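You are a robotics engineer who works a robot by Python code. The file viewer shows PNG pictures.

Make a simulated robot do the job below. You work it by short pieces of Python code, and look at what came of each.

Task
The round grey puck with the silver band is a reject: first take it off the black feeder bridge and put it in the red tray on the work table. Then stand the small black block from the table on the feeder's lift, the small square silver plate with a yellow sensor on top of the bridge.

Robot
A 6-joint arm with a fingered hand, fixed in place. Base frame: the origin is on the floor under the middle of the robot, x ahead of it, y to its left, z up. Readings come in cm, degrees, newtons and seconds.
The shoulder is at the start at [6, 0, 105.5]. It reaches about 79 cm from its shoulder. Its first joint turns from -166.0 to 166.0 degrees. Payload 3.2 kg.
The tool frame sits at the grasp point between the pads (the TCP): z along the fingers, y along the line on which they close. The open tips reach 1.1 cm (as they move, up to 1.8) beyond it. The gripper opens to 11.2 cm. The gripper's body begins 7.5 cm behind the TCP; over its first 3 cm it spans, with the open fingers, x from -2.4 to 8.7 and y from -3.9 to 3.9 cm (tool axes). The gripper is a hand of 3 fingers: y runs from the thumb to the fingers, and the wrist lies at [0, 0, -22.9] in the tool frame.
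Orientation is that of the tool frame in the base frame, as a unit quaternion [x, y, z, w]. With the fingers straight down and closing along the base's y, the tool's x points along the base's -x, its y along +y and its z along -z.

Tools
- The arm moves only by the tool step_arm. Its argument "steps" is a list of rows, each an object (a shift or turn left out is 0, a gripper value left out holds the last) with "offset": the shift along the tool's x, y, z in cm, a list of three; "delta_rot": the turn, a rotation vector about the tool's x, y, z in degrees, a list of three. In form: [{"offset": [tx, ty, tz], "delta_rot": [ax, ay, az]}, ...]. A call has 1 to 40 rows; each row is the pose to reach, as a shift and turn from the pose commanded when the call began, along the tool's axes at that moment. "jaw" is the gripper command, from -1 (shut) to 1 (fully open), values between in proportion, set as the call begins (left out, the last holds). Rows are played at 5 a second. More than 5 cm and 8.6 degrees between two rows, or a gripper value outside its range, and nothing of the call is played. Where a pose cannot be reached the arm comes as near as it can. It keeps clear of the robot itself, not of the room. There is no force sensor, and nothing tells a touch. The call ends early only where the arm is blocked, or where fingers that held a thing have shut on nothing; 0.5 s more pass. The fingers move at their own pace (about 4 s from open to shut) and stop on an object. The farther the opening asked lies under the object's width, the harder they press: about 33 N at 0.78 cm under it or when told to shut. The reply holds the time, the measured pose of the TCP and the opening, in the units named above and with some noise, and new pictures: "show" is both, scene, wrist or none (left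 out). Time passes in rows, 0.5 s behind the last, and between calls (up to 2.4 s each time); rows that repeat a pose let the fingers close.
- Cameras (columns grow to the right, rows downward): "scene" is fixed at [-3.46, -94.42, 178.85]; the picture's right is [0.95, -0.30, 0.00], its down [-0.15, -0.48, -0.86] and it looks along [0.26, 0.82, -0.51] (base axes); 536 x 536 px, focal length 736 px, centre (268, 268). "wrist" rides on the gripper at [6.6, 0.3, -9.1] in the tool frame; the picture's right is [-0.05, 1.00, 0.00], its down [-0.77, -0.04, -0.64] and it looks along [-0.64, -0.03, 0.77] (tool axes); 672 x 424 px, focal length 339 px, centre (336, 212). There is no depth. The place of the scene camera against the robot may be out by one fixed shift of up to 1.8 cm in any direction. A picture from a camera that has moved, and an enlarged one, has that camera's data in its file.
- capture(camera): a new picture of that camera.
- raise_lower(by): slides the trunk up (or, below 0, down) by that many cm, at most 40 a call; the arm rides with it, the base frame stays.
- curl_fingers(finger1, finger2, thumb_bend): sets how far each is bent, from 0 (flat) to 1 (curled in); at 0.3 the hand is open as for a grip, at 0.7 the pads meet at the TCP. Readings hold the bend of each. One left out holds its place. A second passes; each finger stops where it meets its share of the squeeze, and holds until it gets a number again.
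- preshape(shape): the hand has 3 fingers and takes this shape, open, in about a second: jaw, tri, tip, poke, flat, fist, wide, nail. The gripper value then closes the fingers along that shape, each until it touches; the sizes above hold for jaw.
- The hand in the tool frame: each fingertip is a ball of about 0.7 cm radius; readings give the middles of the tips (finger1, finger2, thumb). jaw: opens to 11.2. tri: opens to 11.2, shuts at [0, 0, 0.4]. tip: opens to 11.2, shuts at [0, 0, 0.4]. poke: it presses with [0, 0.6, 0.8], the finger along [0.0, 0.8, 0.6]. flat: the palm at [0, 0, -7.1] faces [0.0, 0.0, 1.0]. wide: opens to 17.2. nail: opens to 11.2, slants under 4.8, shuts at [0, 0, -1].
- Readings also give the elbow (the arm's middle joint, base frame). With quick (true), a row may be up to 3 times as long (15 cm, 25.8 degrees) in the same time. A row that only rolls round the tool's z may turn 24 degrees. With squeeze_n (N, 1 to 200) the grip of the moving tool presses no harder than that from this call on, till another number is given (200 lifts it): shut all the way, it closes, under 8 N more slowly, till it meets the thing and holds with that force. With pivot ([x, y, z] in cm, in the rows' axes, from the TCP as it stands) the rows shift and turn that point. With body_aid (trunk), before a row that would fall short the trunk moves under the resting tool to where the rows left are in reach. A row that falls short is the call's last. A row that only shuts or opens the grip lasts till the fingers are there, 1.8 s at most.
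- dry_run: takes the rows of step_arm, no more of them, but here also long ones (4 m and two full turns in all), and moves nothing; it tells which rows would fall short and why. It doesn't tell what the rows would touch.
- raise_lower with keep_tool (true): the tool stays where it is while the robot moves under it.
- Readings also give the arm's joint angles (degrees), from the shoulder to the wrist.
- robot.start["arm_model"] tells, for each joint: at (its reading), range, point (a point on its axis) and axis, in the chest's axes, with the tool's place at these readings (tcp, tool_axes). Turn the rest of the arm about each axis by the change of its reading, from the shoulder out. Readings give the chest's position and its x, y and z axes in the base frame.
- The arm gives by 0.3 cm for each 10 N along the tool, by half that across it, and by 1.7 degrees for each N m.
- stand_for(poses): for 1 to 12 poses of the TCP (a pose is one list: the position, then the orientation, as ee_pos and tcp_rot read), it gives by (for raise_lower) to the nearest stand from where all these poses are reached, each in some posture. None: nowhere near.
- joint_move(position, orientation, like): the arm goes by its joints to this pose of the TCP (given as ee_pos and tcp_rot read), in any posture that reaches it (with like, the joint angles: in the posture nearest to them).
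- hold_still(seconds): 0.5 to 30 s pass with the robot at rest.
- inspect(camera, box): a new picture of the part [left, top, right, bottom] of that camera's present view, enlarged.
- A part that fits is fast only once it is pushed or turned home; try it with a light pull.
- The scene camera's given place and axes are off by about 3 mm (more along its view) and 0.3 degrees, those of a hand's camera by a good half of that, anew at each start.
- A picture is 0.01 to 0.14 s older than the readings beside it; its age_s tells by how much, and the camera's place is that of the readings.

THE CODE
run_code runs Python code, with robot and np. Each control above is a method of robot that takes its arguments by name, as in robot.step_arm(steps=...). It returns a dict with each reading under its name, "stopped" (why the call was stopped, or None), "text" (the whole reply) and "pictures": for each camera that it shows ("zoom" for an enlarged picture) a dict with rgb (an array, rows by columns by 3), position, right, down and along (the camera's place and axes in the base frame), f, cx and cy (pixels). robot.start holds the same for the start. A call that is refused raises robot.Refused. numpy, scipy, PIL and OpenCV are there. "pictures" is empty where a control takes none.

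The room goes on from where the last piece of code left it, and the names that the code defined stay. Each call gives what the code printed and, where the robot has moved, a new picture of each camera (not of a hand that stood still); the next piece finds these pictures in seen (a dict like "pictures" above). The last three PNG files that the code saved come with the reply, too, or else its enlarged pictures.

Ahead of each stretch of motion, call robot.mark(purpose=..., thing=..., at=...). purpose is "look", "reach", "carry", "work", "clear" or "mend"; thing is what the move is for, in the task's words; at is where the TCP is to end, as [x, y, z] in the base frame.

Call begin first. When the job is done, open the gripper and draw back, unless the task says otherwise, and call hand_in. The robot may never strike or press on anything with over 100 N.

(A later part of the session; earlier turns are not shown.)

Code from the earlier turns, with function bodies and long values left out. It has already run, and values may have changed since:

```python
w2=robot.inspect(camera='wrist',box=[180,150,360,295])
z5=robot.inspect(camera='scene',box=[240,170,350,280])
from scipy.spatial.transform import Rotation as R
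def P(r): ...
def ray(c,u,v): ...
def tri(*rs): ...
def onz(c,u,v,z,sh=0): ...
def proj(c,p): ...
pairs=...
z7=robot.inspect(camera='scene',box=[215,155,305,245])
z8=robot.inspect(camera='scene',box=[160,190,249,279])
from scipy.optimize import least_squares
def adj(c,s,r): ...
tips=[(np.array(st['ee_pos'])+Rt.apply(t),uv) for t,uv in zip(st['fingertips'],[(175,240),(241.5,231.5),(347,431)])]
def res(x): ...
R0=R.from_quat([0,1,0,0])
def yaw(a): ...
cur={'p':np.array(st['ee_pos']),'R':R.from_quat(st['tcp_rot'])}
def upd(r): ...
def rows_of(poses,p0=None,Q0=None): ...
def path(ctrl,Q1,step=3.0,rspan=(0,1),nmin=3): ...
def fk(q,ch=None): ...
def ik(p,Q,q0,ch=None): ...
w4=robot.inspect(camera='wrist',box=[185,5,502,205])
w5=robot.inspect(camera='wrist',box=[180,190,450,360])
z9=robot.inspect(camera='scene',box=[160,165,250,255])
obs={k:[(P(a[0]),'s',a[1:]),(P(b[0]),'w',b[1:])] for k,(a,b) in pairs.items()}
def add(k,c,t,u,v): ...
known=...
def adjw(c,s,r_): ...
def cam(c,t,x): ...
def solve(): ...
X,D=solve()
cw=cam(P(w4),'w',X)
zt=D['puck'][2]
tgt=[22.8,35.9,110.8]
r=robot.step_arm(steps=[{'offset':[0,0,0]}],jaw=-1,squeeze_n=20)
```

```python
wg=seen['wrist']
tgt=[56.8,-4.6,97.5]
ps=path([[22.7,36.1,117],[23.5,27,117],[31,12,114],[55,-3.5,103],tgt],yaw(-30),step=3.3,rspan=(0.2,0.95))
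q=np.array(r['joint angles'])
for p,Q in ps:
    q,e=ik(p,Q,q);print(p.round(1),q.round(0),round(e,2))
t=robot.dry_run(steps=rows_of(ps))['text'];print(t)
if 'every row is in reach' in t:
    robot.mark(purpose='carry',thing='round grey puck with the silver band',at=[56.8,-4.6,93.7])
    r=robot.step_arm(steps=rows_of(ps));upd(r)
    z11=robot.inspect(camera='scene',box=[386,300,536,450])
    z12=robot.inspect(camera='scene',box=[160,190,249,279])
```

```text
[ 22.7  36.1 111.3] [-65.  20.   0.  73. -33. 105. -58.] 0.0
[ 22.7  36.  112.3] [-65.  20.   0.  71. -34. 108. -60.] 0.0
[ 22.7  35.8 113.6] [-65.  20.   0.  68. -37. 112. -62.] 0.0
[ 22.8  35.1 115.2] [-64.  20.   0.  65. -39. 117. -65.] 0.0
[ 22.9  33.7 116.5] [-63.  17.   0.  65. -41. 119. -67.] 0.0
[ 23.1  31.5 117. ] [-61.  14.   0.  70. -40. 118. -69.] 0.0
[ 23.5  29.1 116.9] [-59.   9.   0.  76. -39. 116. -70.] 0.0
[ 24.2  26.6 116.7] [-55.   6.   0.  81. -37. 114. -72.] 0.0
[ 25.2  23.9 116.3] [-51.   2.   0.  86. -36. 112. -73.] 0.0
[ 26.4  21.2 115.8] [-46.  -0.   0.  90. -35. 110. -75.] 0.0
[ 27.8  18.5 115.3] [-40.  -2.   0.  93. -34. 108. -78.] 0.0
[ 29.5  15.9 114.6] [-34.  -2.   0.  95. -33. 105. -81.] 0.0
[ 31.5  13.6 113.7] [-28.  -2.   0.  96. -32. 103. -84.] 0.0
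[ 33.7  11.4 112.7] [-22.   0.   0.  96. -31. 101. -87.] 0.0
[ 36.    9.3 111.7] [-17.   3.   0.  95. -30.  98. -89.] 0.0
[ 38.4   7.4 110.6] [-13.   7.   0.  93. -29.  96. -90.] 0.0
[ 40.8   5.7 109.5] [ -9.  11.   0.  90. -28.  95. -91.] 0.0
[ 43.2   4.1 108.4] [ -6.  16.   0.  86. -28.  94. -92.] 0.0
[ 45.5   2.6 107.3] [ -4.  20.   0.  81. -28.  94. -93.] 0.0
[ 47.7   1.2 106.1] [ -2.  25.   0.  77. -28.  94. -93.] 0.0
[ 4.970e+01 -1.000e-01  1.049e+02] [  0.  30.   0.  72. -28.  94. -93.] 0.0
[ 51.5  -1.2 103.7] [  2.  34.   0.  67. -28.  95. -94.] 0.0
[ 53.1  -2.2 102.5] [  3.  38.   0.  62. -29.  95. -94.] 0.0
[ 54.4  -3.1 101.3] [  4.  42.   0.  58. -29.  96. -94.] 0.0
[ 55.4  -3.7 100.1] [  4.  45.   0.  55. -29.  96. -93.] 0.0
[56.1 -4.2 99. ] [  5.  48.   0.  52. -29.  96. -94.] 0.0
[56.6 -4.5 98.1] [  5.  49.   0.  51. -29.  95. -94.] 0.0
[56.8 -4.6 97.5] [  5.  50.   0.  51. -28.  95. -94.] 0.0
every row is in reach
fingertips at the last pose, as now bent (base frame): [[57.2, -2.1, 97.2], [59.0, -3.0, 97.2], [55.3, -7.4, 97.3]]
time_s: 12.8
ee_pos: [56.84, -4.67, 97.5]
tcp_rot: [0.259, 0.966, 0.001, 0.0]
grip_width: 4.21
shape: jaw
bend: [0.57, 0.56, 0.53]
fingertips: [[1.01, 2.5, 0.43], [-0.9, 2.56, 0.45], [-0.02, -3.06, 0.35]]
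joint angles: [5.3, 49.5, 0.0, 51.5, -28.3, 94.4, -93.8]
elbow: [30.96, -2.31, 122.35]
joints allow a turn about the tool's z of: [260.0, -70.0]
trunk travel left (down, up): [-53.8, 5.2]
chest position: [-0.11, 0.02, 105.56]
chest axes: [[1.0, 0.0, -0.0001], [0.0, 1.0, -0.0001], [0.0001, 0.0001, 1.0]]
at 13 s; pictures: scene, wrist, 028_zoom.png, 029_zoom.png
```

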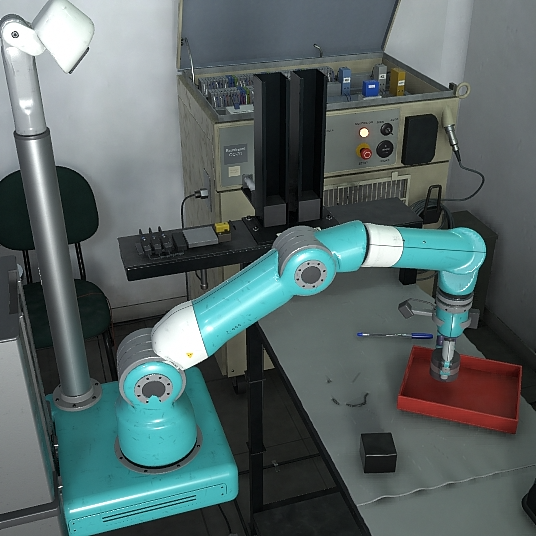

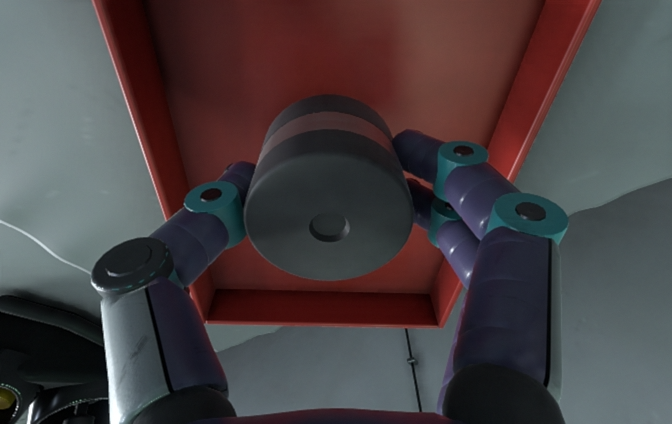

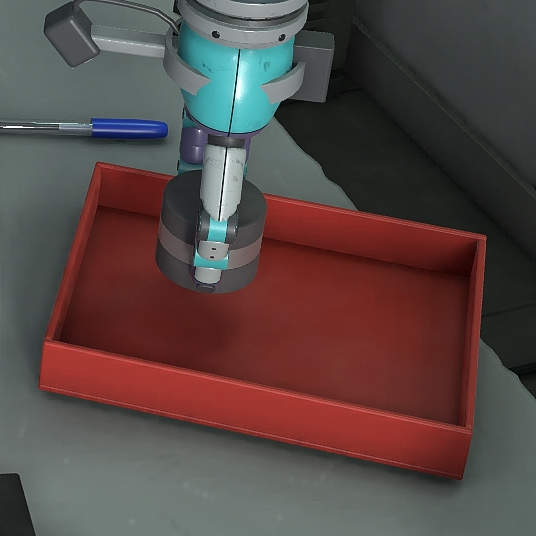

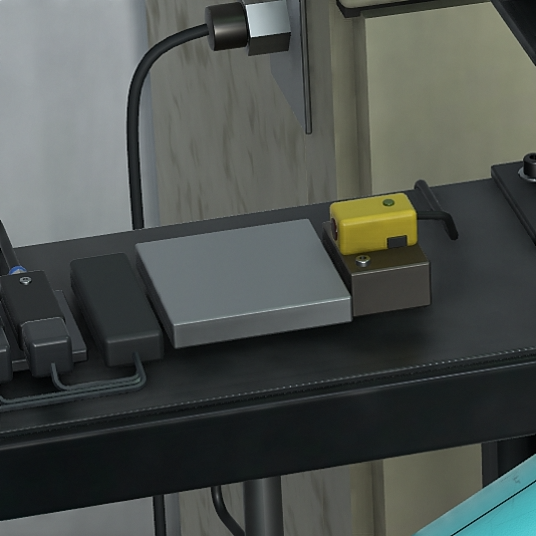

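```python
w6=robot.inspect(camera='wrist',box=[185,200,465,376])
```

```text
at 13 s; pictures: 031_zoom.png
```

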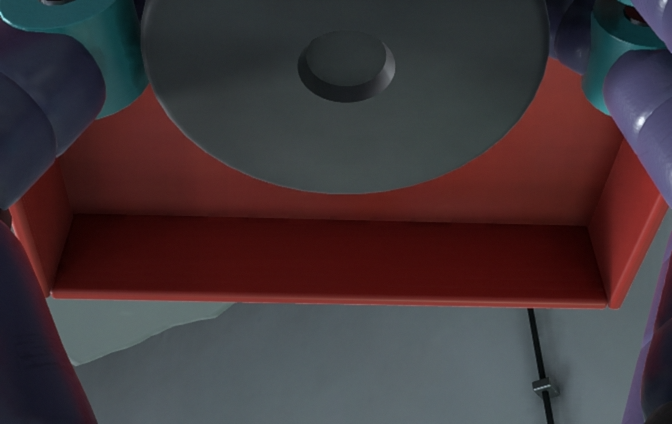

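```python
add('tray rim 3',w6,'w',620,309);add('tray rim 4',w6,'w',45,299)
add('floor3',w6,'w',587,226);add('floor3',z11,'s',469,277);add('floor3',w2,'w',357,353)
add('floor4',w6,'w',74,214);add('floor4',w2,'w',147,271)
obs['pl--'].append((wg,'w',(234,70)));obs['pl-+'].append((wg,'w',(418,62)))
known.append((np.array(r['ee_pos'])+R.from_quat(r['tcp_rot']).apply(r['fingertips'][2]),P(z11),(207,277)))
X,D=solve()
c=cam(P(z11),'s',X)
print('puck bottom front edge pred',[proj(c,cur['p']+cur['R'].apply([0,-0.25,0])+[2.45*np.cos(a),2.45*np.sin(a),-2.05]).round(0) for a in np.radians([220,235,250])])
```

```text
[-1.1   0.44 -0.22  0.02  0.15 -0.13  0.09  0.25 -0.2  -0.27  0.04  0.3 ] 16.299168181522386
blk top near-left(-x,-y) [ 35.41 -18.79  95.31]
blk top (-x,+y) [ 36.65 -14.09  95.25]
blk top (+x,+y) [ 41.34 -15.4   95.29]
blk top (+x,-y) [ 40.08 -20.07  95.31]
blk bot (-x,-y) [ 35.39 -18.81  91.46]
blk bot (-x,+y) [ 36.64 -14.18  91.32]
tray rim 1 [47.06 -6.83 94.53]
tray rim 2 [56.36  5.7  94.44]
tray rim 3 [72.3  -6.12 94.41]
tray rim 4 [ 62.99 -18.8   94.58]
tray bot 1 [47.03 -7.07 91.58]
pen cap [63.38 10.02 92.05]
pen end [49.31 15.58 91.68]
A [ 38.82  32.09 107.77]
plate corner [ 33.21  30.56 107.62]
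bolt [ 34.45  36.25 108.42]
B [ 46.43  32.07 107.77]
bolt2 [ 34.49  41.3  108.43]
puck [ 22.83  35.87 112.67]
led [ 27.76  35.89 110.37]
pl-- [ 19.59  32.9  108.58]
pl-+ [ 19.6   38.85 108.58]
floor3 [71.76 -6.27 91.88]
floor4 [ 62.23 -17.59  92.8 ]
puck bottom front edge pred [array([186., 291.]), array([199., 295.]), array([212., 296.])]
at 13 s; pictures: none, as the robot has not moved
```

```python
del obs['floor4']
tgt=[56.9,-4.65,93.7]
r=robot.step_arm(steps=rows_of(path([tgt],yaw(-30),step=1.1)));upd(r)
z13=robot.inspect(camera='scene',box=[396,330,496,430])
```

```text
time_s: 14.0
ee_pos: [56.97, -4.75, 94.04]
tcp_rot: [0.258, 0.966, 0.0, 0.001]
grip_width: 4.21
shape: jaw
bend: [0.57, 0.56, 0.53]
fingertips: [[1.01, 2.5, 0.43], [-0.9, 2.56, 0.45], [-0.02, -3.06, 0.35]]
joint angles: [5.3, 51.1, 0.0, 56.3, -25.0, 86.1, -90.5]
elbow: [31.11, -2.55, 121.37]
joints allow a turn about the tool's z of: [260.0, -80.0]
trunk travel left (down, up): [-53.8, 5.2]
chest position: [-0.12, 0.02, 105.57]
chest axes: [[1.0, 0.0, 0.0001], [0.0, 1.0, -0.0001], [-0.0001, 0.0001, 1.0]]
at 14 s; pictures: scene, wrist, 033_zoom.png
```

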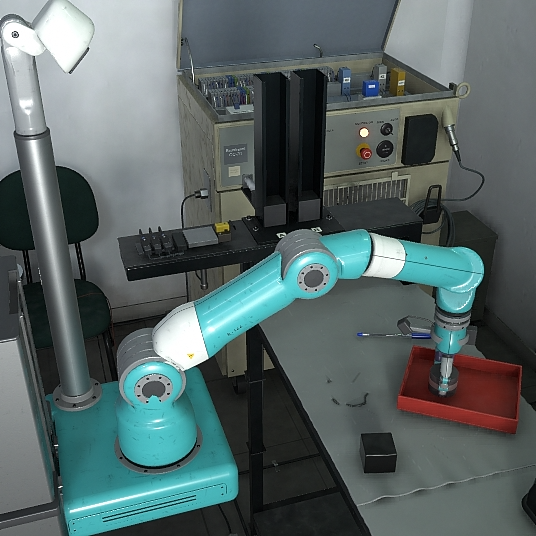

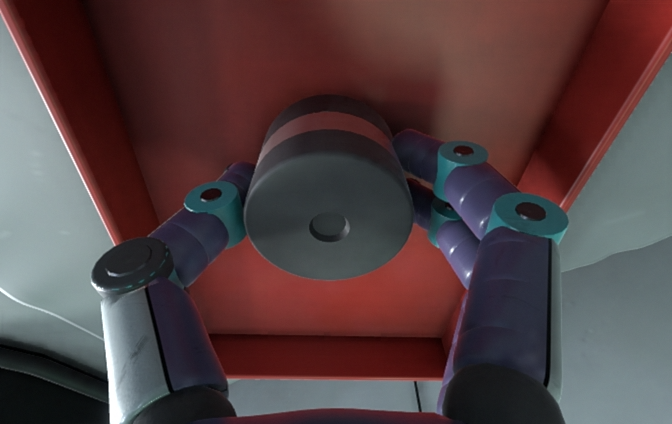

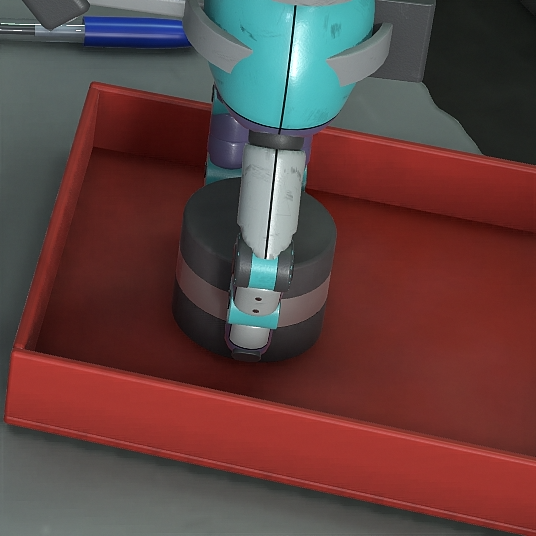

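```python
robot.mark(purpose='clear',thing='round grey puck with the silver band',at=[56.9,-4.7,94.0])
r=robot.step_arm(steps=[{'offset':[0,0,0]}],jaw=0.42);upd(r)
if r['grip_width']>6.8:
    tgt=[38.37,-17.09,100.0]
    ps=path([[56.8,-4.7,100.2],[52,-8,102],[40,-16,102],tgt],yaw(-15.2),step=3.0,rspan=(0.22,0.95))
    print(np.array([p for p,_ in ps]).round(1))
    t=robot.dry_run(steps=rows_of(ps))['text'];print(t)
    if 'every row is in reach' in t:
        robot.mark(purpose='reach',thing='small black block',at=tgt)
        r=robot.step_arm(steps=rows_of(ps));upd(r)
        w7=robot.inspect(camera='wrist',box=[170,10,502,220])
        z14=robot.inspect(camera='scene',box=[346,330,506,490])
```

```text
time_s: 15.6
ee_pos: [56.95, -4.7, 93.66]
tcp_rot: [0.259, 0.966, -0.005, 0.001]
grip_width: 7.7
shape: jaw
bend: [0.42, 0.42, 0.43]
fingertips: [[0.96, 4.58, 0.44], [-0.99, 4.66, 0.52], [0.05, -4.69, 0.35]]
joint angles: [5.1, 51.3, 0.0, 56.3, -25.4, 85.9, -90.0]
elbow: [31.08, -2.18, 121.35]
joints allow a turn about the tool's z of: [260.0, -80.0]
trunk travel left (down, up): [-53.8, 5.2]
chest position: [-0.12, 0.02, 105.56]
chest axes: [[1.0, 0.0, 0.0], [0.0, 1.0, -0.0001], [0.0, 0.0001, 1.0]]
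[[ 56.9  -4.7  94.4]
 [ 56.8  -4.7  95.7]
 [ 56.6  -4.9  97.5]
 [ 55.9  -5.3  99.6]
 [ 54.3  -6.4 101.1]
 [ 52.1  -7.9 101.6]
 [ 49.8  -9.5 101.9]
 [ 47.5 -11.  102. ]
 [ 45.2 -12.5 102. ]
 [ 43.1 -13.9 101.9]
 [ 41.3 -15.1 101.5]
 [ 39.8 -16.1 101.1]
 [ 38.8 -16.8 100.5]
 [ 38.4 -17.1 100. ]]
every row is in reach
fingertips at the last pose, as now bent (base frame): [[38.6, -12.5, 99.6], [40.5, -13.0, 99.6], [37.1, -21.7, 99.7]]
time_s: 18.9
ee_pos: [38.4, -17.2, 100.03]
tcp_rot: [0.131, 0.991, 0.004, 0.002]
grip_width: 7.71
shape: jaw
bend: [0.42, 0.42, 0.43]
fingertips: [[0.96, 4.58, 0.44], [-0.99, 4.66, 0.52], [0.05, -4.69, 0.35]]
joint angles: [28.4, 17.6, 0.0, 101.6, -19.2, 71.6, -123.4]
elbow: [16.77, -5.78, 132.88]
joints allow a turn about the tool's z of: [290.0, -50.0]
trunk travel left (down, up): [-53.8, 5.2]
chest position: [-0.12, 0.02, 105.56]
chest axes: [[1.0, 0.0, 0.0], [0.0, 1.0, -0.0001], [0.0, 0.0001, 1.0]]
at 19 s; pictures: scene, wrist, 038_zoom.png, 039_zoom.png
```

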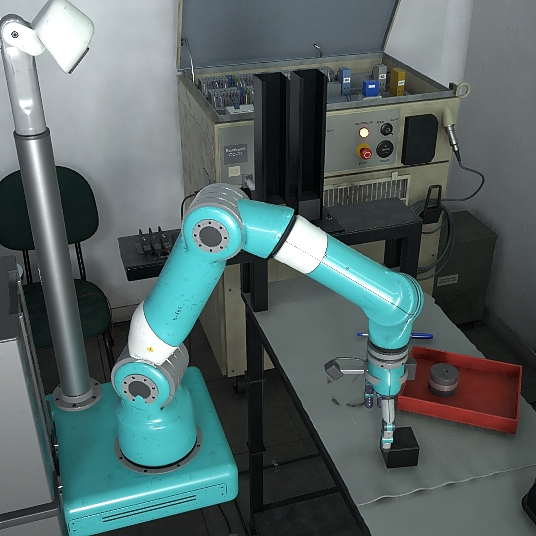

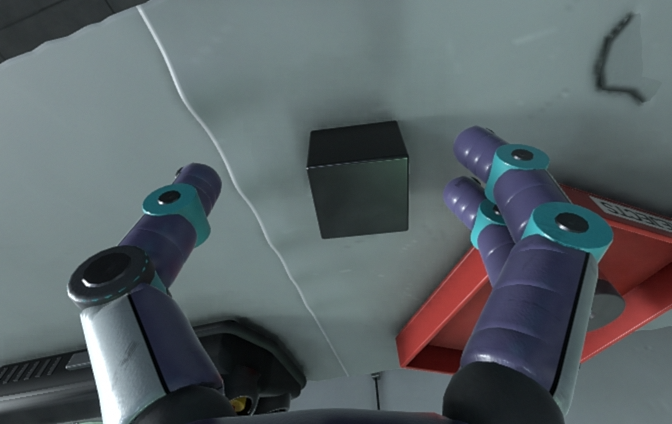

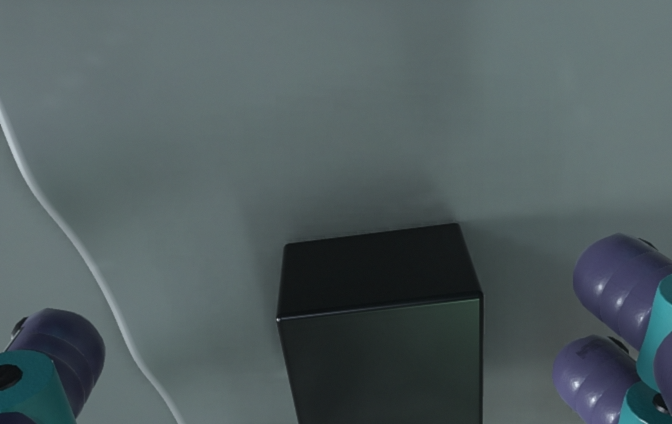

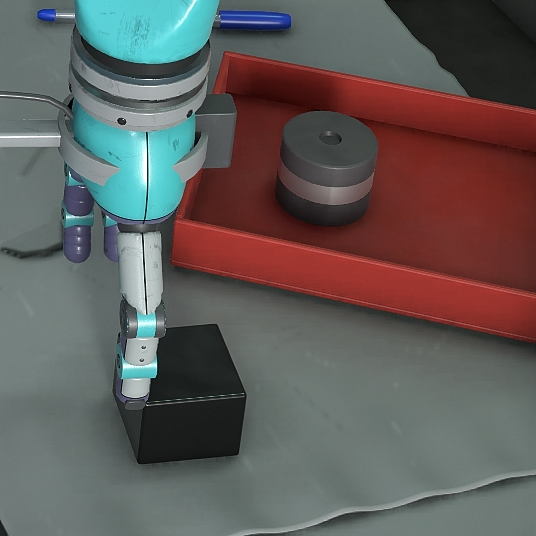

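```python
prev=seen['wrist']
w8=robot.inspect(camera='wrist',box=[247,110,469,250])
z15=robot.inspect(camera='scene',box=[355,400,445,490])
c2=robot.capture(camera='wrist')['pictures']['wrist']
for c in (prev,c2):
    m=c['rgb'][110:250,290:430].mean(2)<65;print(np.argwhere(m).mean(0),m.sum())
```

```text
[69.00067437 68.97090559] 10380
[68.49163911 69.45366084] 10585
at 19 s; pictures: 041_zoom.png, 042_zoom.png
```

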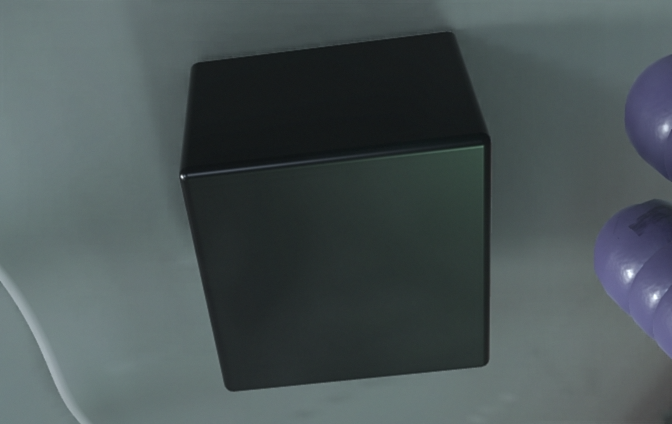

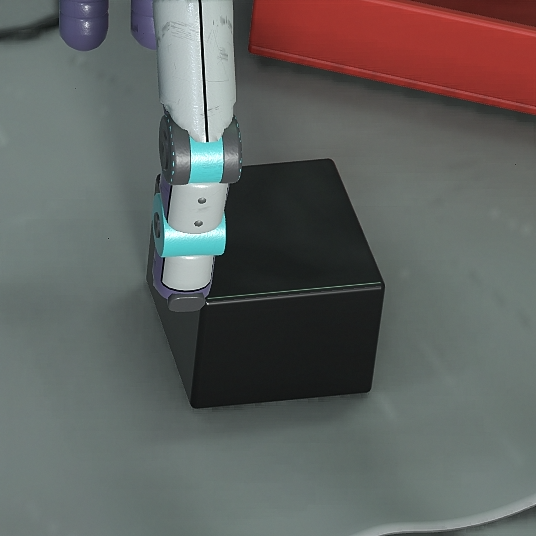

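```python
cw=cam(P(w8),'w',X);cs=cam(P(z15),'s',X)
B={}
for k,a,b in[('t--',(181,176),(203,302)),('t-+',(490,138),(157,175)),('t++',(490,366),(332,158)),('t+-',(227,392),(385,285)),('b--',(192,62),(192,409))]:
    B[k],e=tri(ray(cw,*a),ray(cs,*b));print(k,B[k],e[0],onz(cw,*a,95.4))
T=np.array([onz(cw,*a,95.4) for a in[(181,176),(490,138),(490,366),(227,392)]])
print(T.mean(0),np.mean([B[k] for k in B if k[0]=='t'],0))
for i in range(4):
    d=T[(i+1)%4]-T[i];print(np.linalg.norm(d),(np.degrees(np.arctan2(d[1],d[0]))+45)%90-45)
```

```text
t-- [ 39.54 -19.    95.47] [0.28 0.01 0.16] [ 39.96 -19.05  95.4 ]
t-+ [ 40.41 -14.27  95.51] [0.25 0.03 0.16] [ 40.83 -14.22  95.4 ]
t++ [ 45.14 -15.16  95.59] [0.18 0.07 0.17] [ 45.68 -15.09  95.4 ]
t+- [ 44.28 -19.91  95.52] [0.2  0.05 0.16] [ 44.74 -19.96  95.4 ]
b-- [ 39.58 -18.99  91.5 ] [ 0.28 -0.01  0.13] [ 38.17 -18.18  95.4 ]
[ 42.8025 -17.08    95.4   ] [ 42.3425 -17.085   95.5225]
4.907728598853037 -10.210867691077894
4.927413114403948 -10.169641576569859
4.959889111663688 -10.92479464031831
4.865850388164438 -10.778789717270655
at 19 s; pictures: none, as the robot has not moved
```

```python
pt=[np.array(r['ee_pos'])+R.from_quat(r['tcp_rot']).apply(f) for f in r['fingertips']]
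print([proj(cs,p).round(0) for p in pt],[proj(cw,p).round(0) for p in pt])
known.append((pt[2],P(z15),(182,280)));known.append((pt[0],P(z15),(84,27)))
for k,a,b in[('t--',(181,176),(203,302)),('t-+',(490,138),(157,175)),('t++',(490,366),(332,158)),('t+-',(227,392),(385,285)),('b--',(192,62),(192,409))]:
    add(k,w8,'w',*a);add(k,z15,'s',*b)
X,D=solve()
print(np.mean([D[k] for k in('t--','t-+','t++','t+-')],0))
```

```text
[array([90., 25.]), array([161.,  22.]), array([188., 268.])] [array([680., 129.]), array([651., 266.]), array([-141.,  239.])]
[-0.45  0.82  0.08 -0.24  0.11  0.19 -0.07 -0.04 -0.19 -0.64  0.21  0.01] 38.55690644982785
blk top near-left(-x,-y) [ 35.55 -18.77  95.5 ]
blk top (-x,+y) [ 36.76 -14.09  95.44]
blk top (+x,+y) [ 41.45 -15.37  95.49]
blk top (+x,-y) [ 40.22 -20.02  95.52]
blk bot (-x,-y) [ 35.56 -18.79  91.65]
blk bot (-x,+y) [ 36.78 -14.18  91.51]
tray rim 1 [47.14 -6.83 94.61]
tray rim 2 [56.35  5.73 94.55]
tray rim 3 [72.15 -6.07 94.44]
tray rim 4 [ 62.88 -18.72  94.64]
tray bot 1 [47.09 -7.07 91.77]
pen cap [63.39 10.1  92.18]
pen end [49.32 15.6  91.76]
A [ 38.7   32.03 107.72]
plate corner [ 33.11  30.48 107.56]
bolt [ 34.33  36.17 108.34]
B [ 46.31  32.06 107.77]
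bolt2 [ 34.35  41.23 108.34]
puck [ 22.7   35.74 112.57]
led [ 27.64  35.79 110.28]
pl-- [ 19.5   32.75 108.51]
pl-+ [ 19.47  38.69 108.48]
floor3 [71.71 -6.24 91.84]
t-- [ 39.57 -19.03  95.63]
t-+ [ 40.36 -14.34  95.68]
t++ [ 45.14 -15.15  95.64]
t+- [ 44.27 -19.9   95.63]
b-- [ 39.6  -19.04  91.71]
[ 42.33304243 -17.10280693  95.64410969]
at 19 s; pictures: none, as the robot has not moved
```

```python
tgt=[42.4,-17.1,93.8]
robot.mark(purpose='reach',thing='small black block',at=tgt)
r=robot.step_arm(steps=rows_of(path([[42.3,-17.1,98.8],tgt],yaw(-10.4),step=2.0,rspan=(0,0.6))));upd(r)
w9=robot.inspect(camera='wrist',box=[140,60,532,307])
```

```text
time_s: 20.6
ee_pos: [42.27, -17.09, 93.89]
tcp_rot: [0.093, 0.996, 0.0, -0.002]
grip_width: 7.71
shape: jaw
bend: [0.42, 0.42, 0.43]
fingertips: [[0.96, 4.58, 0.44], [-0.99, 4.66, 0.52], [0.05, -4.69, 0.35]]
joint angles: [25.1, 29.1, 0.0, 97.9, -17.0, 62.5, -121.3]
elbow: [21.62, -7.5, 129.82]
joints allow a turn about the tool's z of: [290.0, -50.0]
trunk travel left (down, up): [-53.8, 5.2]
chest position: [-0.12, 0.01, 105.56]
chest axes: [[1.0, 0.0, 0.0], [0.0, 1.0, 0.0], [0.0, 0.0, 1.0]]
at 21 s; pictures: scene, wrist, 045_zoom.png
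```

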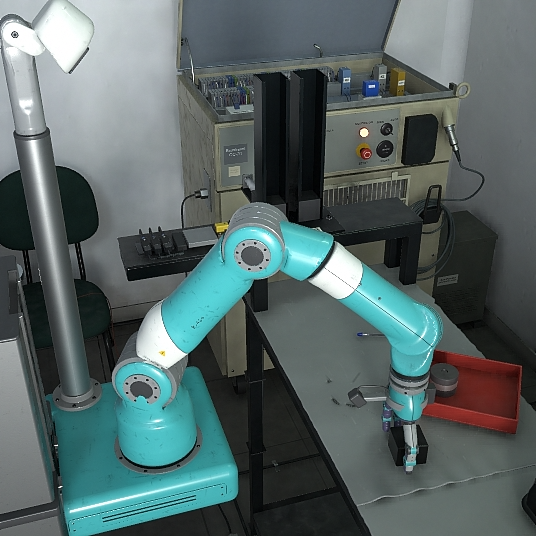

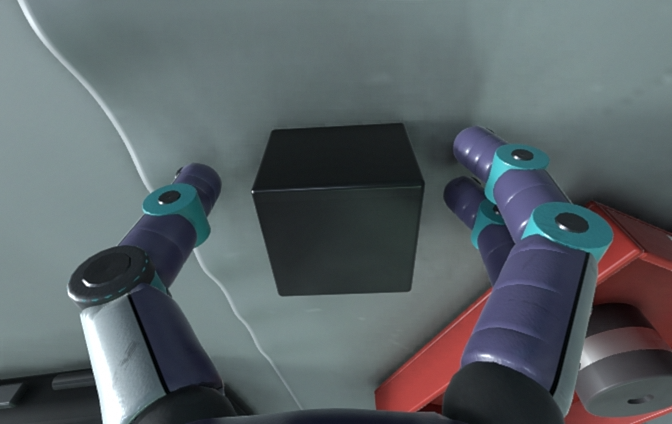

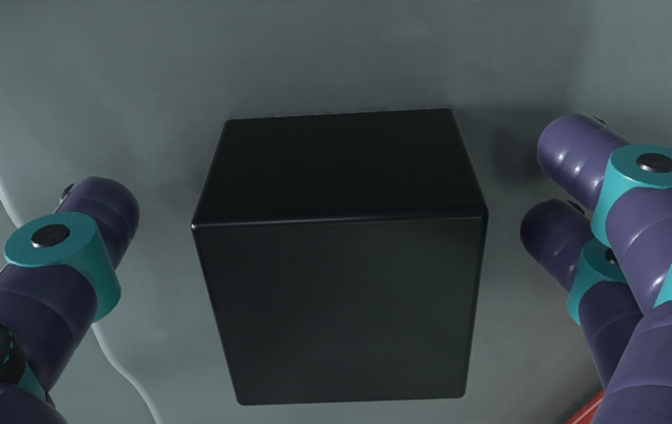

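```python
r=robot.step_arm(steps=[{'offset':[0,0,0]}],jaw=-1,squeeze_n=20);upd(r)
gp,gR=cur['p'].copy(),cur['R']
w10=robot.inspect(camera='wrist',box=[140,60,532,307])
z16=robot.inspect(camera='scene',box=[360,395,450,485])
```

```text
time_s: 22.8
ee_pos: [42.27, -17.09, 93.87]
tcp_rot: [0.093, 0.996, 0.0, -0.002]
grip_width: 4.41
shape: jaw
bend: [0.55, 0.54, 0.54]
fingertips: [[0.93, 2.82, 0.59], [-0.98, 2.91, 0.33], [-0.05, -2.99, 0.37]]
joint angles: [25.1, 29.1, 0.0, 98.0, -17.0, 62.3, -121.2]
elbow: [21.62, -7.5, 129.82]
joints allow a turn about the tool's z of: [290.0, -50.0]
trunk travel left (down, up): [-53.8, 5.2]
chest position: [-0.12, 0.01, 105.56]
chest axes: [[1.0, 0.0, 0.0], [0.0, 1.0, 0.0], [0.0, 0.0, 1.0]]
at 23 s; pictures: scene, wrist, 048_zoom.png, 049_zoom.png
```

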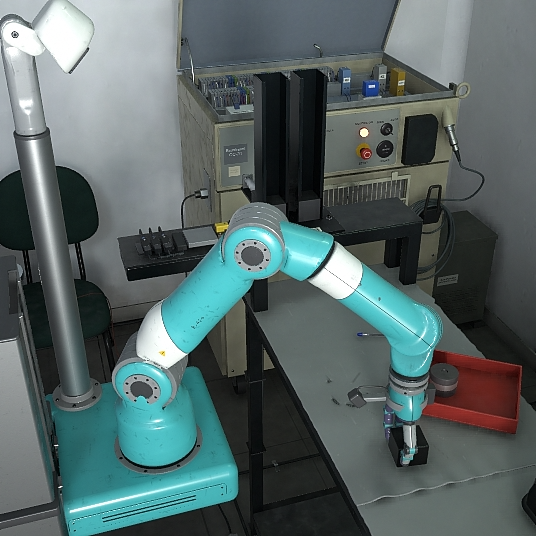

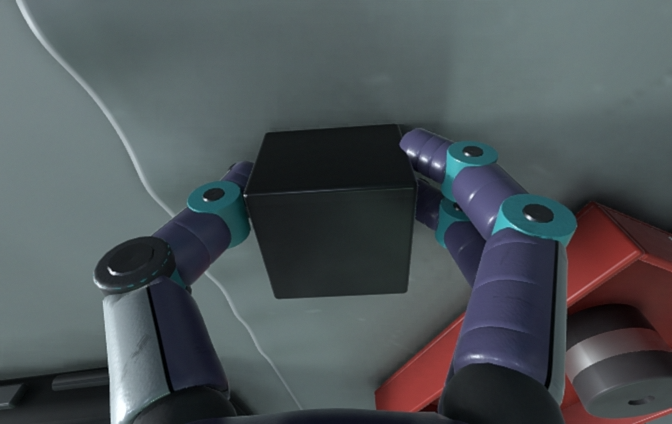

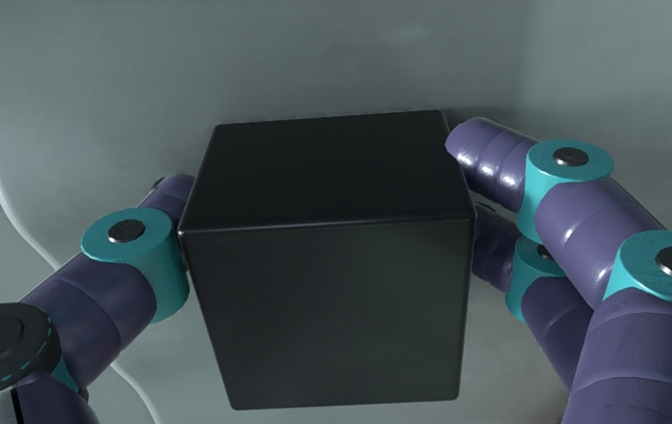

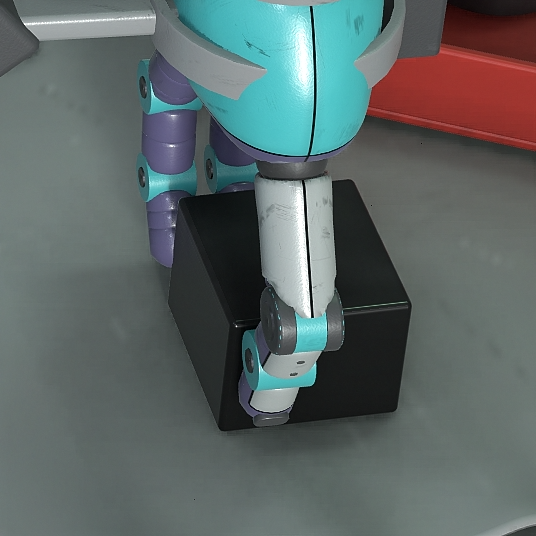

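```python
for k in('t--','t-+','t++','t+-','b--'):obs.pop(k,None)
import io,contextlib
with contextlib.redirect_stdout(io.StringIO()): X,D=solve()
print(X.round(2),[D[k].round(2) for k in('puck','pl--','pl-+','blk top (+x,+y)','blk bot (-x,-y)')])
def fitbox(views,p0,a0,free=False):
    def f(x):
        Q=R.from_euler('zyx',[x[3],x[6]*free,x[7]*free],degrees=True);o=[[(x[4]-4.88)/0.03,(x[5]-3.88)/0.03,x[6]*.05,x[7]*.05]]
        for c,d in views:
            for k,uv in d.items():
                l=np.array([(1 if k[1]=='+' else -1)*x[4]/2,(1 if k[2]=='+' else -1)*x[4]/2,(1 if k[0]=='t' else -1)*x[5]/2])
                o.append((proj(c,x[:3]+Q.apply(l))-uv)/2)
        return np.concatenate(o)
    s=least_squares(f,np.r_[p0,a0,4.88,3.88,0,0]);return s.x.round(2),round(s.cost,1)
p0=[43,-17,93.6]
v8=(cam(P(w8),'w',X),{'t--':(181,176),'t-+':(490,138),'t++':(490,366),'t+-':(227,392),'b--':(192,62),'b-+':(453,31)})
v15=(cam(P(z15),'s',X),{'t--':(203,302),'t-+':(157,175),'t++':(332,158),'t+-':(385,285),'b--':(192,409),'b+-':(371,391)})
v9=(cam(P(w9),'w',X),{'t--':(191,225),'t-+':(488,212),'t++':(465,397),'t+-':(239,405),'b--':(226,120),'b-+':(452,108)})
v10=(cam(P(w10),'w',X),{'t--':(178,231),'t-+':(475,214),'t++':(458,399),'t+-':(232,410),'b--':(215,125),'b-+':(442,109)})
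v16=(cam(P(z16),'s',X),{'t--':(232,325),'t-+':(180,197),'t++':(353,179),'t+-':(411,305),'b--':(221,431),'b+-':(396,410)})
for n,v in dict(w8=[v8],s15=[v15],w9=[v9],w10=[v10],s16=[v16],both=[v10,v16]).items():
    x,c=fitbox(v,p0,-10);print(n,x,c,gR.inv().apply(x[:3]-gp).round(2),v[0][0]['age_s'])
w11=robot.inspect(camera='wrist',box=[350,110,480,192])
```

```text
[-1.01  0.5  -0.29  0.03  0.07 -0.07  0.15  0.28 -0.21 -0.34  0.04  0.26] [array([ 22.89,  35.92, 112.68]), array([ 19.65,  32.94, 108.59]), array([ 19.65,  38.91, 108.58]), array([ 41.43, -15.35,  95.36]), array([ 35.49, -18.77,  91.53])]
w8 [ 42.79 -17.03  93.59 -10.53   4.88   3.88  -0.     0.  ] 1.0 [-0.5   0.16  0.28] 0.1
s15 [ 42.18 -17.12  93.55 -10.69   4.88   3.87  -0.    -0.  ] 0.8 [ 0.08 -0.05  0.32] 0.119
w9 [ 43.75 -17.21  93.3  -10.31   4.88   3.88   0.     0.  ] 0.5 [-1.48  0.16  0.56] 0.094
w10 [ 43.73 -17.4   93.34  -9.43   4.88   3.88  -0.    -0.  ] 0.3 [-1.49 -0.03  0.52] 0.102
s16 [ 43.86 -17.07  93.31  -9.43   4.88   3.87  -0.    -0.  ] 0.6 [-1.56  0.31  0.55] 0.088
both [ 43.64 -17.35  93.52  -9.25   4.85   3.85   0.     0.  ] 17.4 [-1.4  -0.    0.34] 0.102
at 23 s; pictures: 051_zoom.png
```

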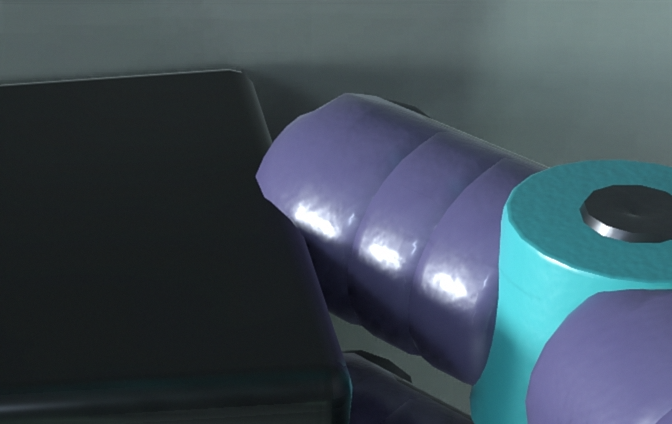

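```python
tgt=[43.7,-17.33,93.8]
robot.mark(purpose='mend',thing='small black block',at=tgt)
r=robot.step_arm(steps=[{'offset':[0,0,0]}],jaw=0.14);print(r['grip_width'],r['fingertips']);cur['p']=np.array(r['ee_pos']);cur['R']=R.from_quat(r['tcp_rot'])
if r['grip_width']>5.6:
    r=robot.step_arm(steps=rows_of(path([tgt],yaw(-9.5),step=1.0,nmin=2)));upd(r)
w12=robot.inspect(camera='wrist',box=[140,60,532,307])
z17=robot.inspect(camera='scene',box=[360,395,450,485])
```

```text
6.34 [[1.03, 3.98, 0.42], [-1.02, 3.81, 0.38], [-0.02, -3.91, 0.28]]
time_s: 25.0
ee_pos: [43.77, -17.4, 93.69]
tcp_rot: [0.082, 0.997, 0.0, -0.003]
grip_width: 6.32
shape: jaw
bend: [0.47, 0.47, 0.48]
fingertips: [[1.03, 3.98, 0.42], [-1.02, 3.81, 0.38], [-0.02, -3.91, 0.28]]
joint angles: [24.6, 31.6, 0.0, 93.6, -17.8, 64.7, -122.7]
elbow: [22.87, -7.79, 128.77]
joints allow a turn about the tool's z of: [290.0, -50.0]
trunk travel left (down, up): [-53.8, 5.2]
chest position: [-0.12, 0.01, 105.56]
chest axes: [[1.0, 0.0, 0.0], [0.0, 1.0, 0.0], [0.0, 0.0, 1.0]]
at 25 s; pictures: scene, wrist, 054_zoom.png, 055_zoom.png
```

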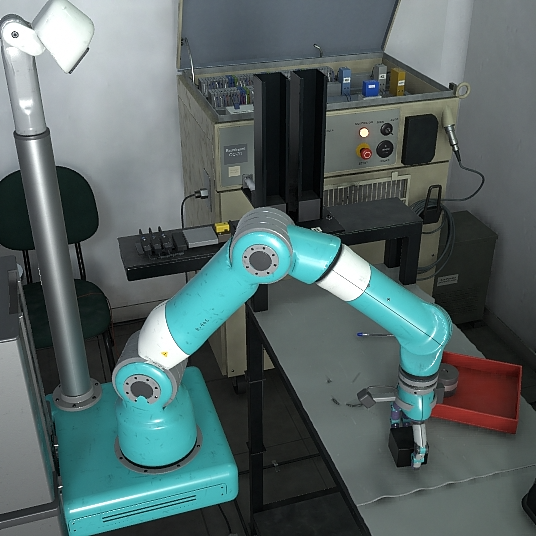

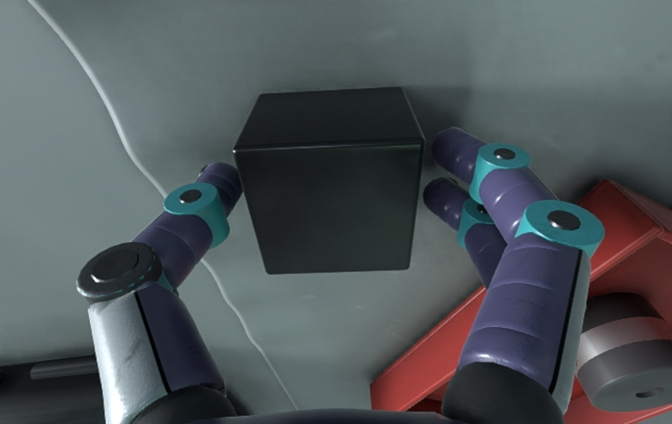

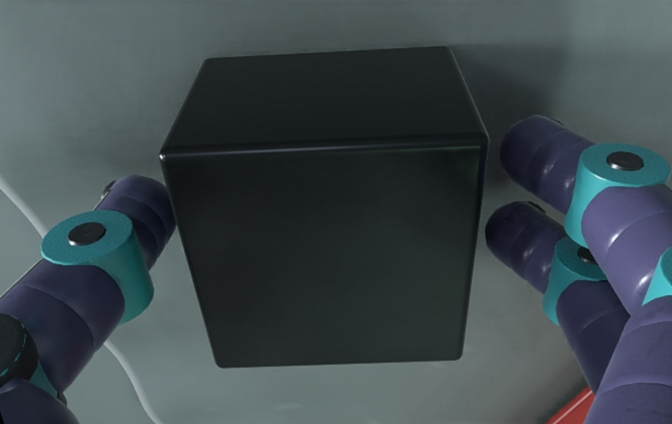

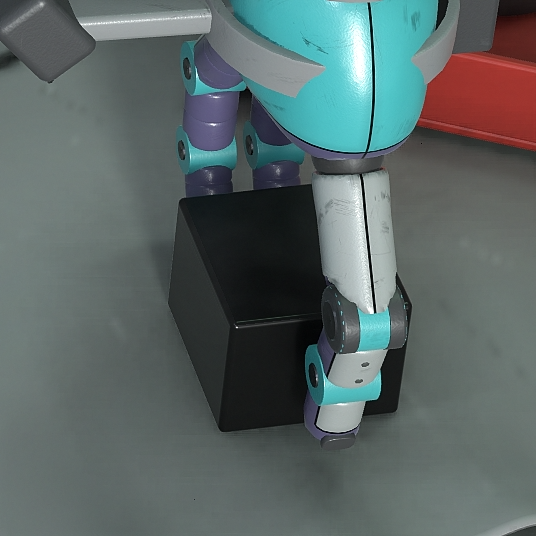

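```python
v12=(cam(P(w12),'w',X),{'t--':(160,154),'t-+':(490,139),'t++':(462,359),'t+-':(217,368),'b--':(206,58),'b-+':(449,45)})
x,c=fitbox([v12],p0,-10);off=cur['R'].inv().apply(x[:3]-cur['p']);print(x,c,off)
if np.abs(off[:2]).max()<0.45:
    robot.mark(purpose='reach',thing='small black block',at=tgt)
    r=robot.step_arm(steps=[{'offset':[0,0,0]}],jaw=-1,squeeze_n=20);upd(r)
    gp,gR=cur['p'].copy(),cur['R']
    w13=robot.inspect(camera='wrist',box=[140,60,532,307])
```

```text
[ 43.84 -17.38  93.39  -9.33   4.87   3.89   0.     0.  ] 0.8 [-0.06758361  0.0313158   0.29958601]
time_s: 26.4
ee_pos: [43.76, -17.38, 93.67]
tcp_rot: [0.082, 0.997, 0.0, -0.003]
grip_width: 4.45
shape: jaw
bend: [0.54, 0.54, 0.54]
fingertips: [[1.04, 2.98, 0.47], [-0.96, 2.89, 0.46], [-0.04, -2.87, 0.25]]
joint angles: [24.6, 31.6, 0.0, 93.7, -17.7, 64.6, -122.6]
elbow: [22.87, -7.79, 128.77]
joints allow a turn about the tool's z of: [290.0, -50.0]
trunk travel left (down, up): [-53.8, 5.2]
chest position: [-0.12, 0.01, 105.56]
chest axes: [[1.0, 0.0, 0.0], [0.0, 1.0, 0.0], [0.0, 0.0, 1.0]]
at 26 s; pictures: scene, wrist, 058_zoom.png
```

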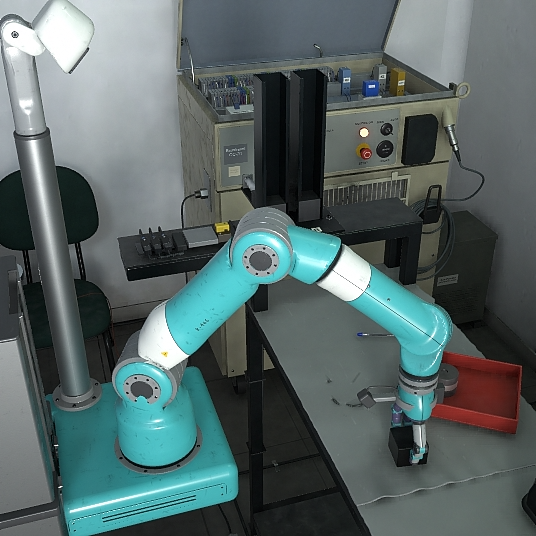

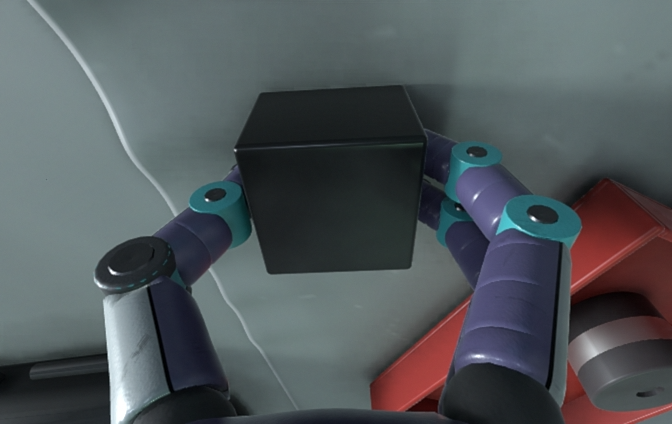

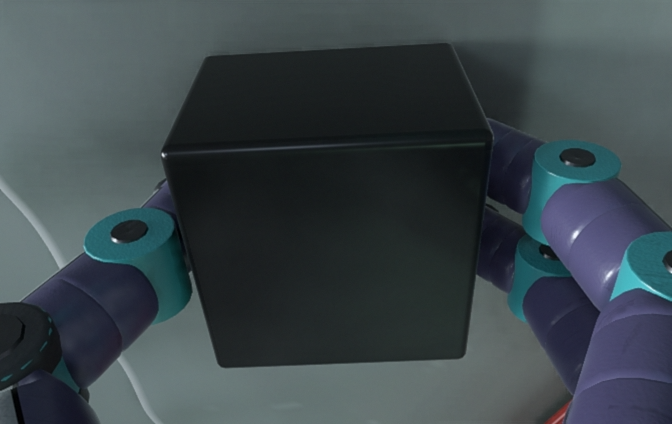

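```python
tgt=[22.55,35.85,113.8]
ps=path([[43.6,-17.3,102],[35,-3,113],[25,17,117],[22.55,35,117],tgt],yaw(-0.5),step=3.4,rspan=(0.1,0.85))
q=np.array(r['joint angles'])
for p,Q in ps:
    q,e=ik(p,Q,q);assert e<0.05
print(len(ps),np.array([p for p,_ in ps])[-10:].round(1))
t=robot.dry_run(steps=rows_of(ps))['text'];print(t)
if 'every row is in reach' in t:
    robot.mark(purpose='carry',thing='small black block',at=[22.55,35.85,110.8])
    r=robot.step_arm(steps=rows_of(ps));upd(r)
    w14=robot.inspect(camera='wrist',box=[115,15,559,295])
    z18=robot.inspect(camera='scene',box=[160,175,250,265])
```

```text
29 [[ 24.9  20.2 116.8]
 [ 24.3  22.9 116.9]
 [ 23.8  25.6 117. ]
 [ 23.5  28.  117. ]
 [ 23.2  30.2 116.8]
 [ 23.   32.2 116.4]
 [ 22.8  33.7 115.9]
 [ 22.6  34.9 115.2]
 [ 22.6  35.6 114.4]
 [ 22.6  35.8 113.8]]
every row is in reach
fingertips at the last pose, as now bent (base frame): [[21.4, 38.8, 113.3], [23.4, 38.8, 113.3], [22.4, 33.0, 113.4]]
time_s: 32.7
ee_pos: [22.39, 35.92, 113.76]
tcp_rot: [0.003, 1.0, -0.001, 0.0]
grip_width: 4.42
shape: jaw
bend: [0.54, 0.54, 0.54]
fingertips: [[1.04, 2.98, 0.47], [-0.96, 2.89, 0.46], [-0.04, -2.87, 0.25]]
joint angles: [-65.5, 20.5, 0.0, 66.8, -37.4, 113.4, -61.3]
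elbow: [11.78, 12.3, 131.98]
joints allow a turn about the tool's z of: [230.0, -110.0]
trunk travel left (down, up): [-53.8, 5.2]
chest position: [-0.12, 0.03, 105.56]
chest axes: [[1.0, 0.0, 0.0], [0.0, 1.0, -0.0002], [0.0, 0.0002, 1.0]]
at 33 s; pictures: scene, wrist, 062_zoom.png, 063_zoom.png
```

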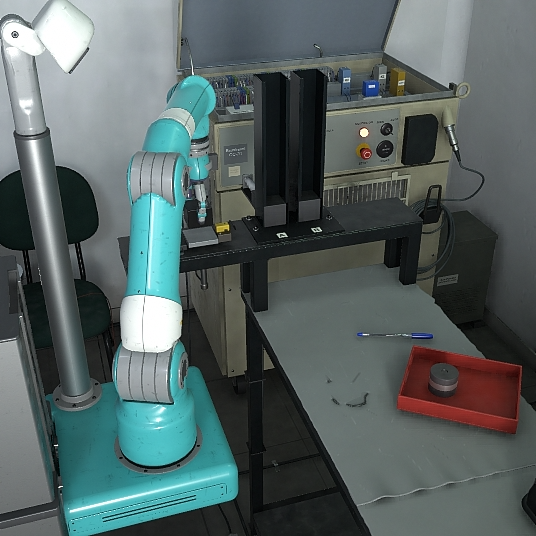

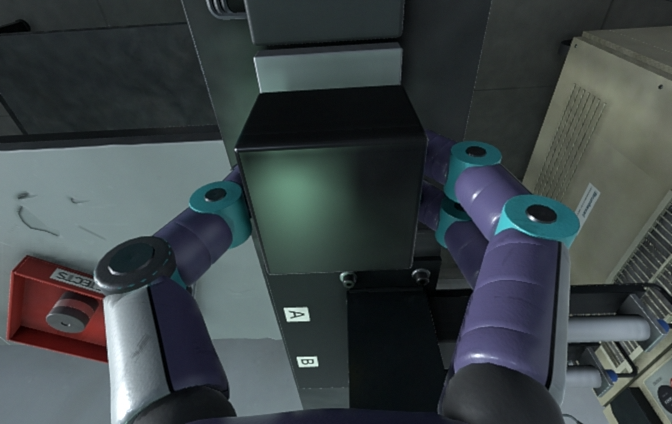

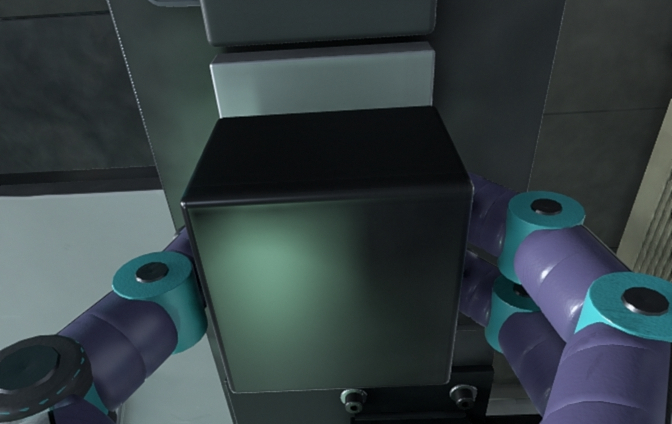

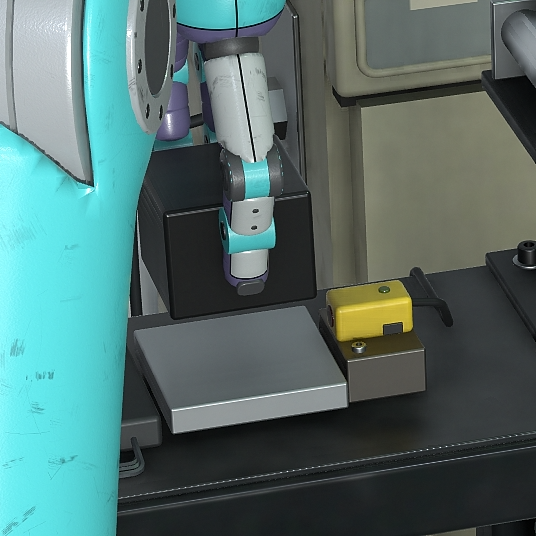

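```python
cw=cam(P(w14),'w',X);cs=cam(P(z18),'s',X)
v=(cw,{'t--':(180,203),'t-+':(473,186),'t++':(449,384),'t+-':(230,393),'b--':(219,118),'b-+':(436,105)})
vs=(cs,{'t--':(164,213),'t+-':(312,193),'b--':(172,319),'b+-':(317,297)})
for vv in([v],[vs],[v,vs]):print(fitbox(vv,[22.5,35.9,113.5],0))
zp=108.58
a,b=onz(cw,211,64,zp),onz(cw,435,49,zp);print(a,b,np.degrees(np.arctan2(-(b-a)[0],(b-a)[1])))
pl=np.array([onz(cs,*uv,zp) for uv in[(172,410),(347,383),(304,306),(133,331)]]);print(pl,pl.mean(0))
```

```text
(array([ 2.2330e+01,  3.5990e+01,  1.1356e+02, -1.0000e-02,  4.8800e+00,
        3.8800e+00,  0.0000e+00,  0.0000e+00]), np.float64(1.6))
(array([ 2.2190e+01,  3.4960e+01,  1.1414e+02, -1.0000e-02,  4.8900e+00,
        3.8700e+00, -0.0000e+00,  0.0000e+00]), np.float64(0.4))
(array([ 22.35,  36.  , 113.57,   0.17,   4.89,   3.87,  -0.  ,   0.  ]), np.float64(4.6))
[ 19.56  32.9  108.58] [ 19.53  38.84 108.58] 0.28937016344057553
[[ 19.65  32.97 108.58]
 [ 25.67  33.01 108.58]
 [ 25.66  38.95 108.58]
 [ 19.61  38.94 108.58]] [ 22.6475  35.9675 108.58  ]
at 33 s; pictures: none, as the robot has not moved
```

```python
tgt=(cur['p']+[0.2,-0.08,-3.15]).round(2).tolist();print(tgt)
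robot.mark(purpose='carry',thing='small black block',at=tgt)
r=robot.step_arm(steps=rows_of(path([tgt],cur['R'],step=0.9)));upd(r)
z19=robot.inspect(camera='scene',box=[160,175,250,265])
```

```text
[22.59, 35.84, 110.61]
time_s: 34.0
ee_pos: [22.69, 35.83, 110.84]
tcp_rot: [0.003, 1.0, 0.003, 0.001]
grip_width: 4.42
shape: jaw
bend: [0.54, 0.54, 0.54]
fingertips: [[1.04, 2.98, 0.47], [-0.96, 2.89, 0.46], [-0.04, -2.87, 0.25]]
joint angles: [-65.0, 19.7, 0.0, 74.4, -32.4, 103.4, -56.9]
elbow: [11.18, 12.23, 131.97]
joints allow a turn about the tool's z of: [220.0, -110.0]
trunk travel left (down, up): [-53.8, 5.2]
chest position: [-0.13, -0.01, 105.58]
chest axes: [[1.0, 0.0, 0.0002], [0.0, 1.0, 0.0002], [-0.0002, -0.0002, 1.0]]
at 34 s; pictures: scene, wrist, 066_zoom.png
```

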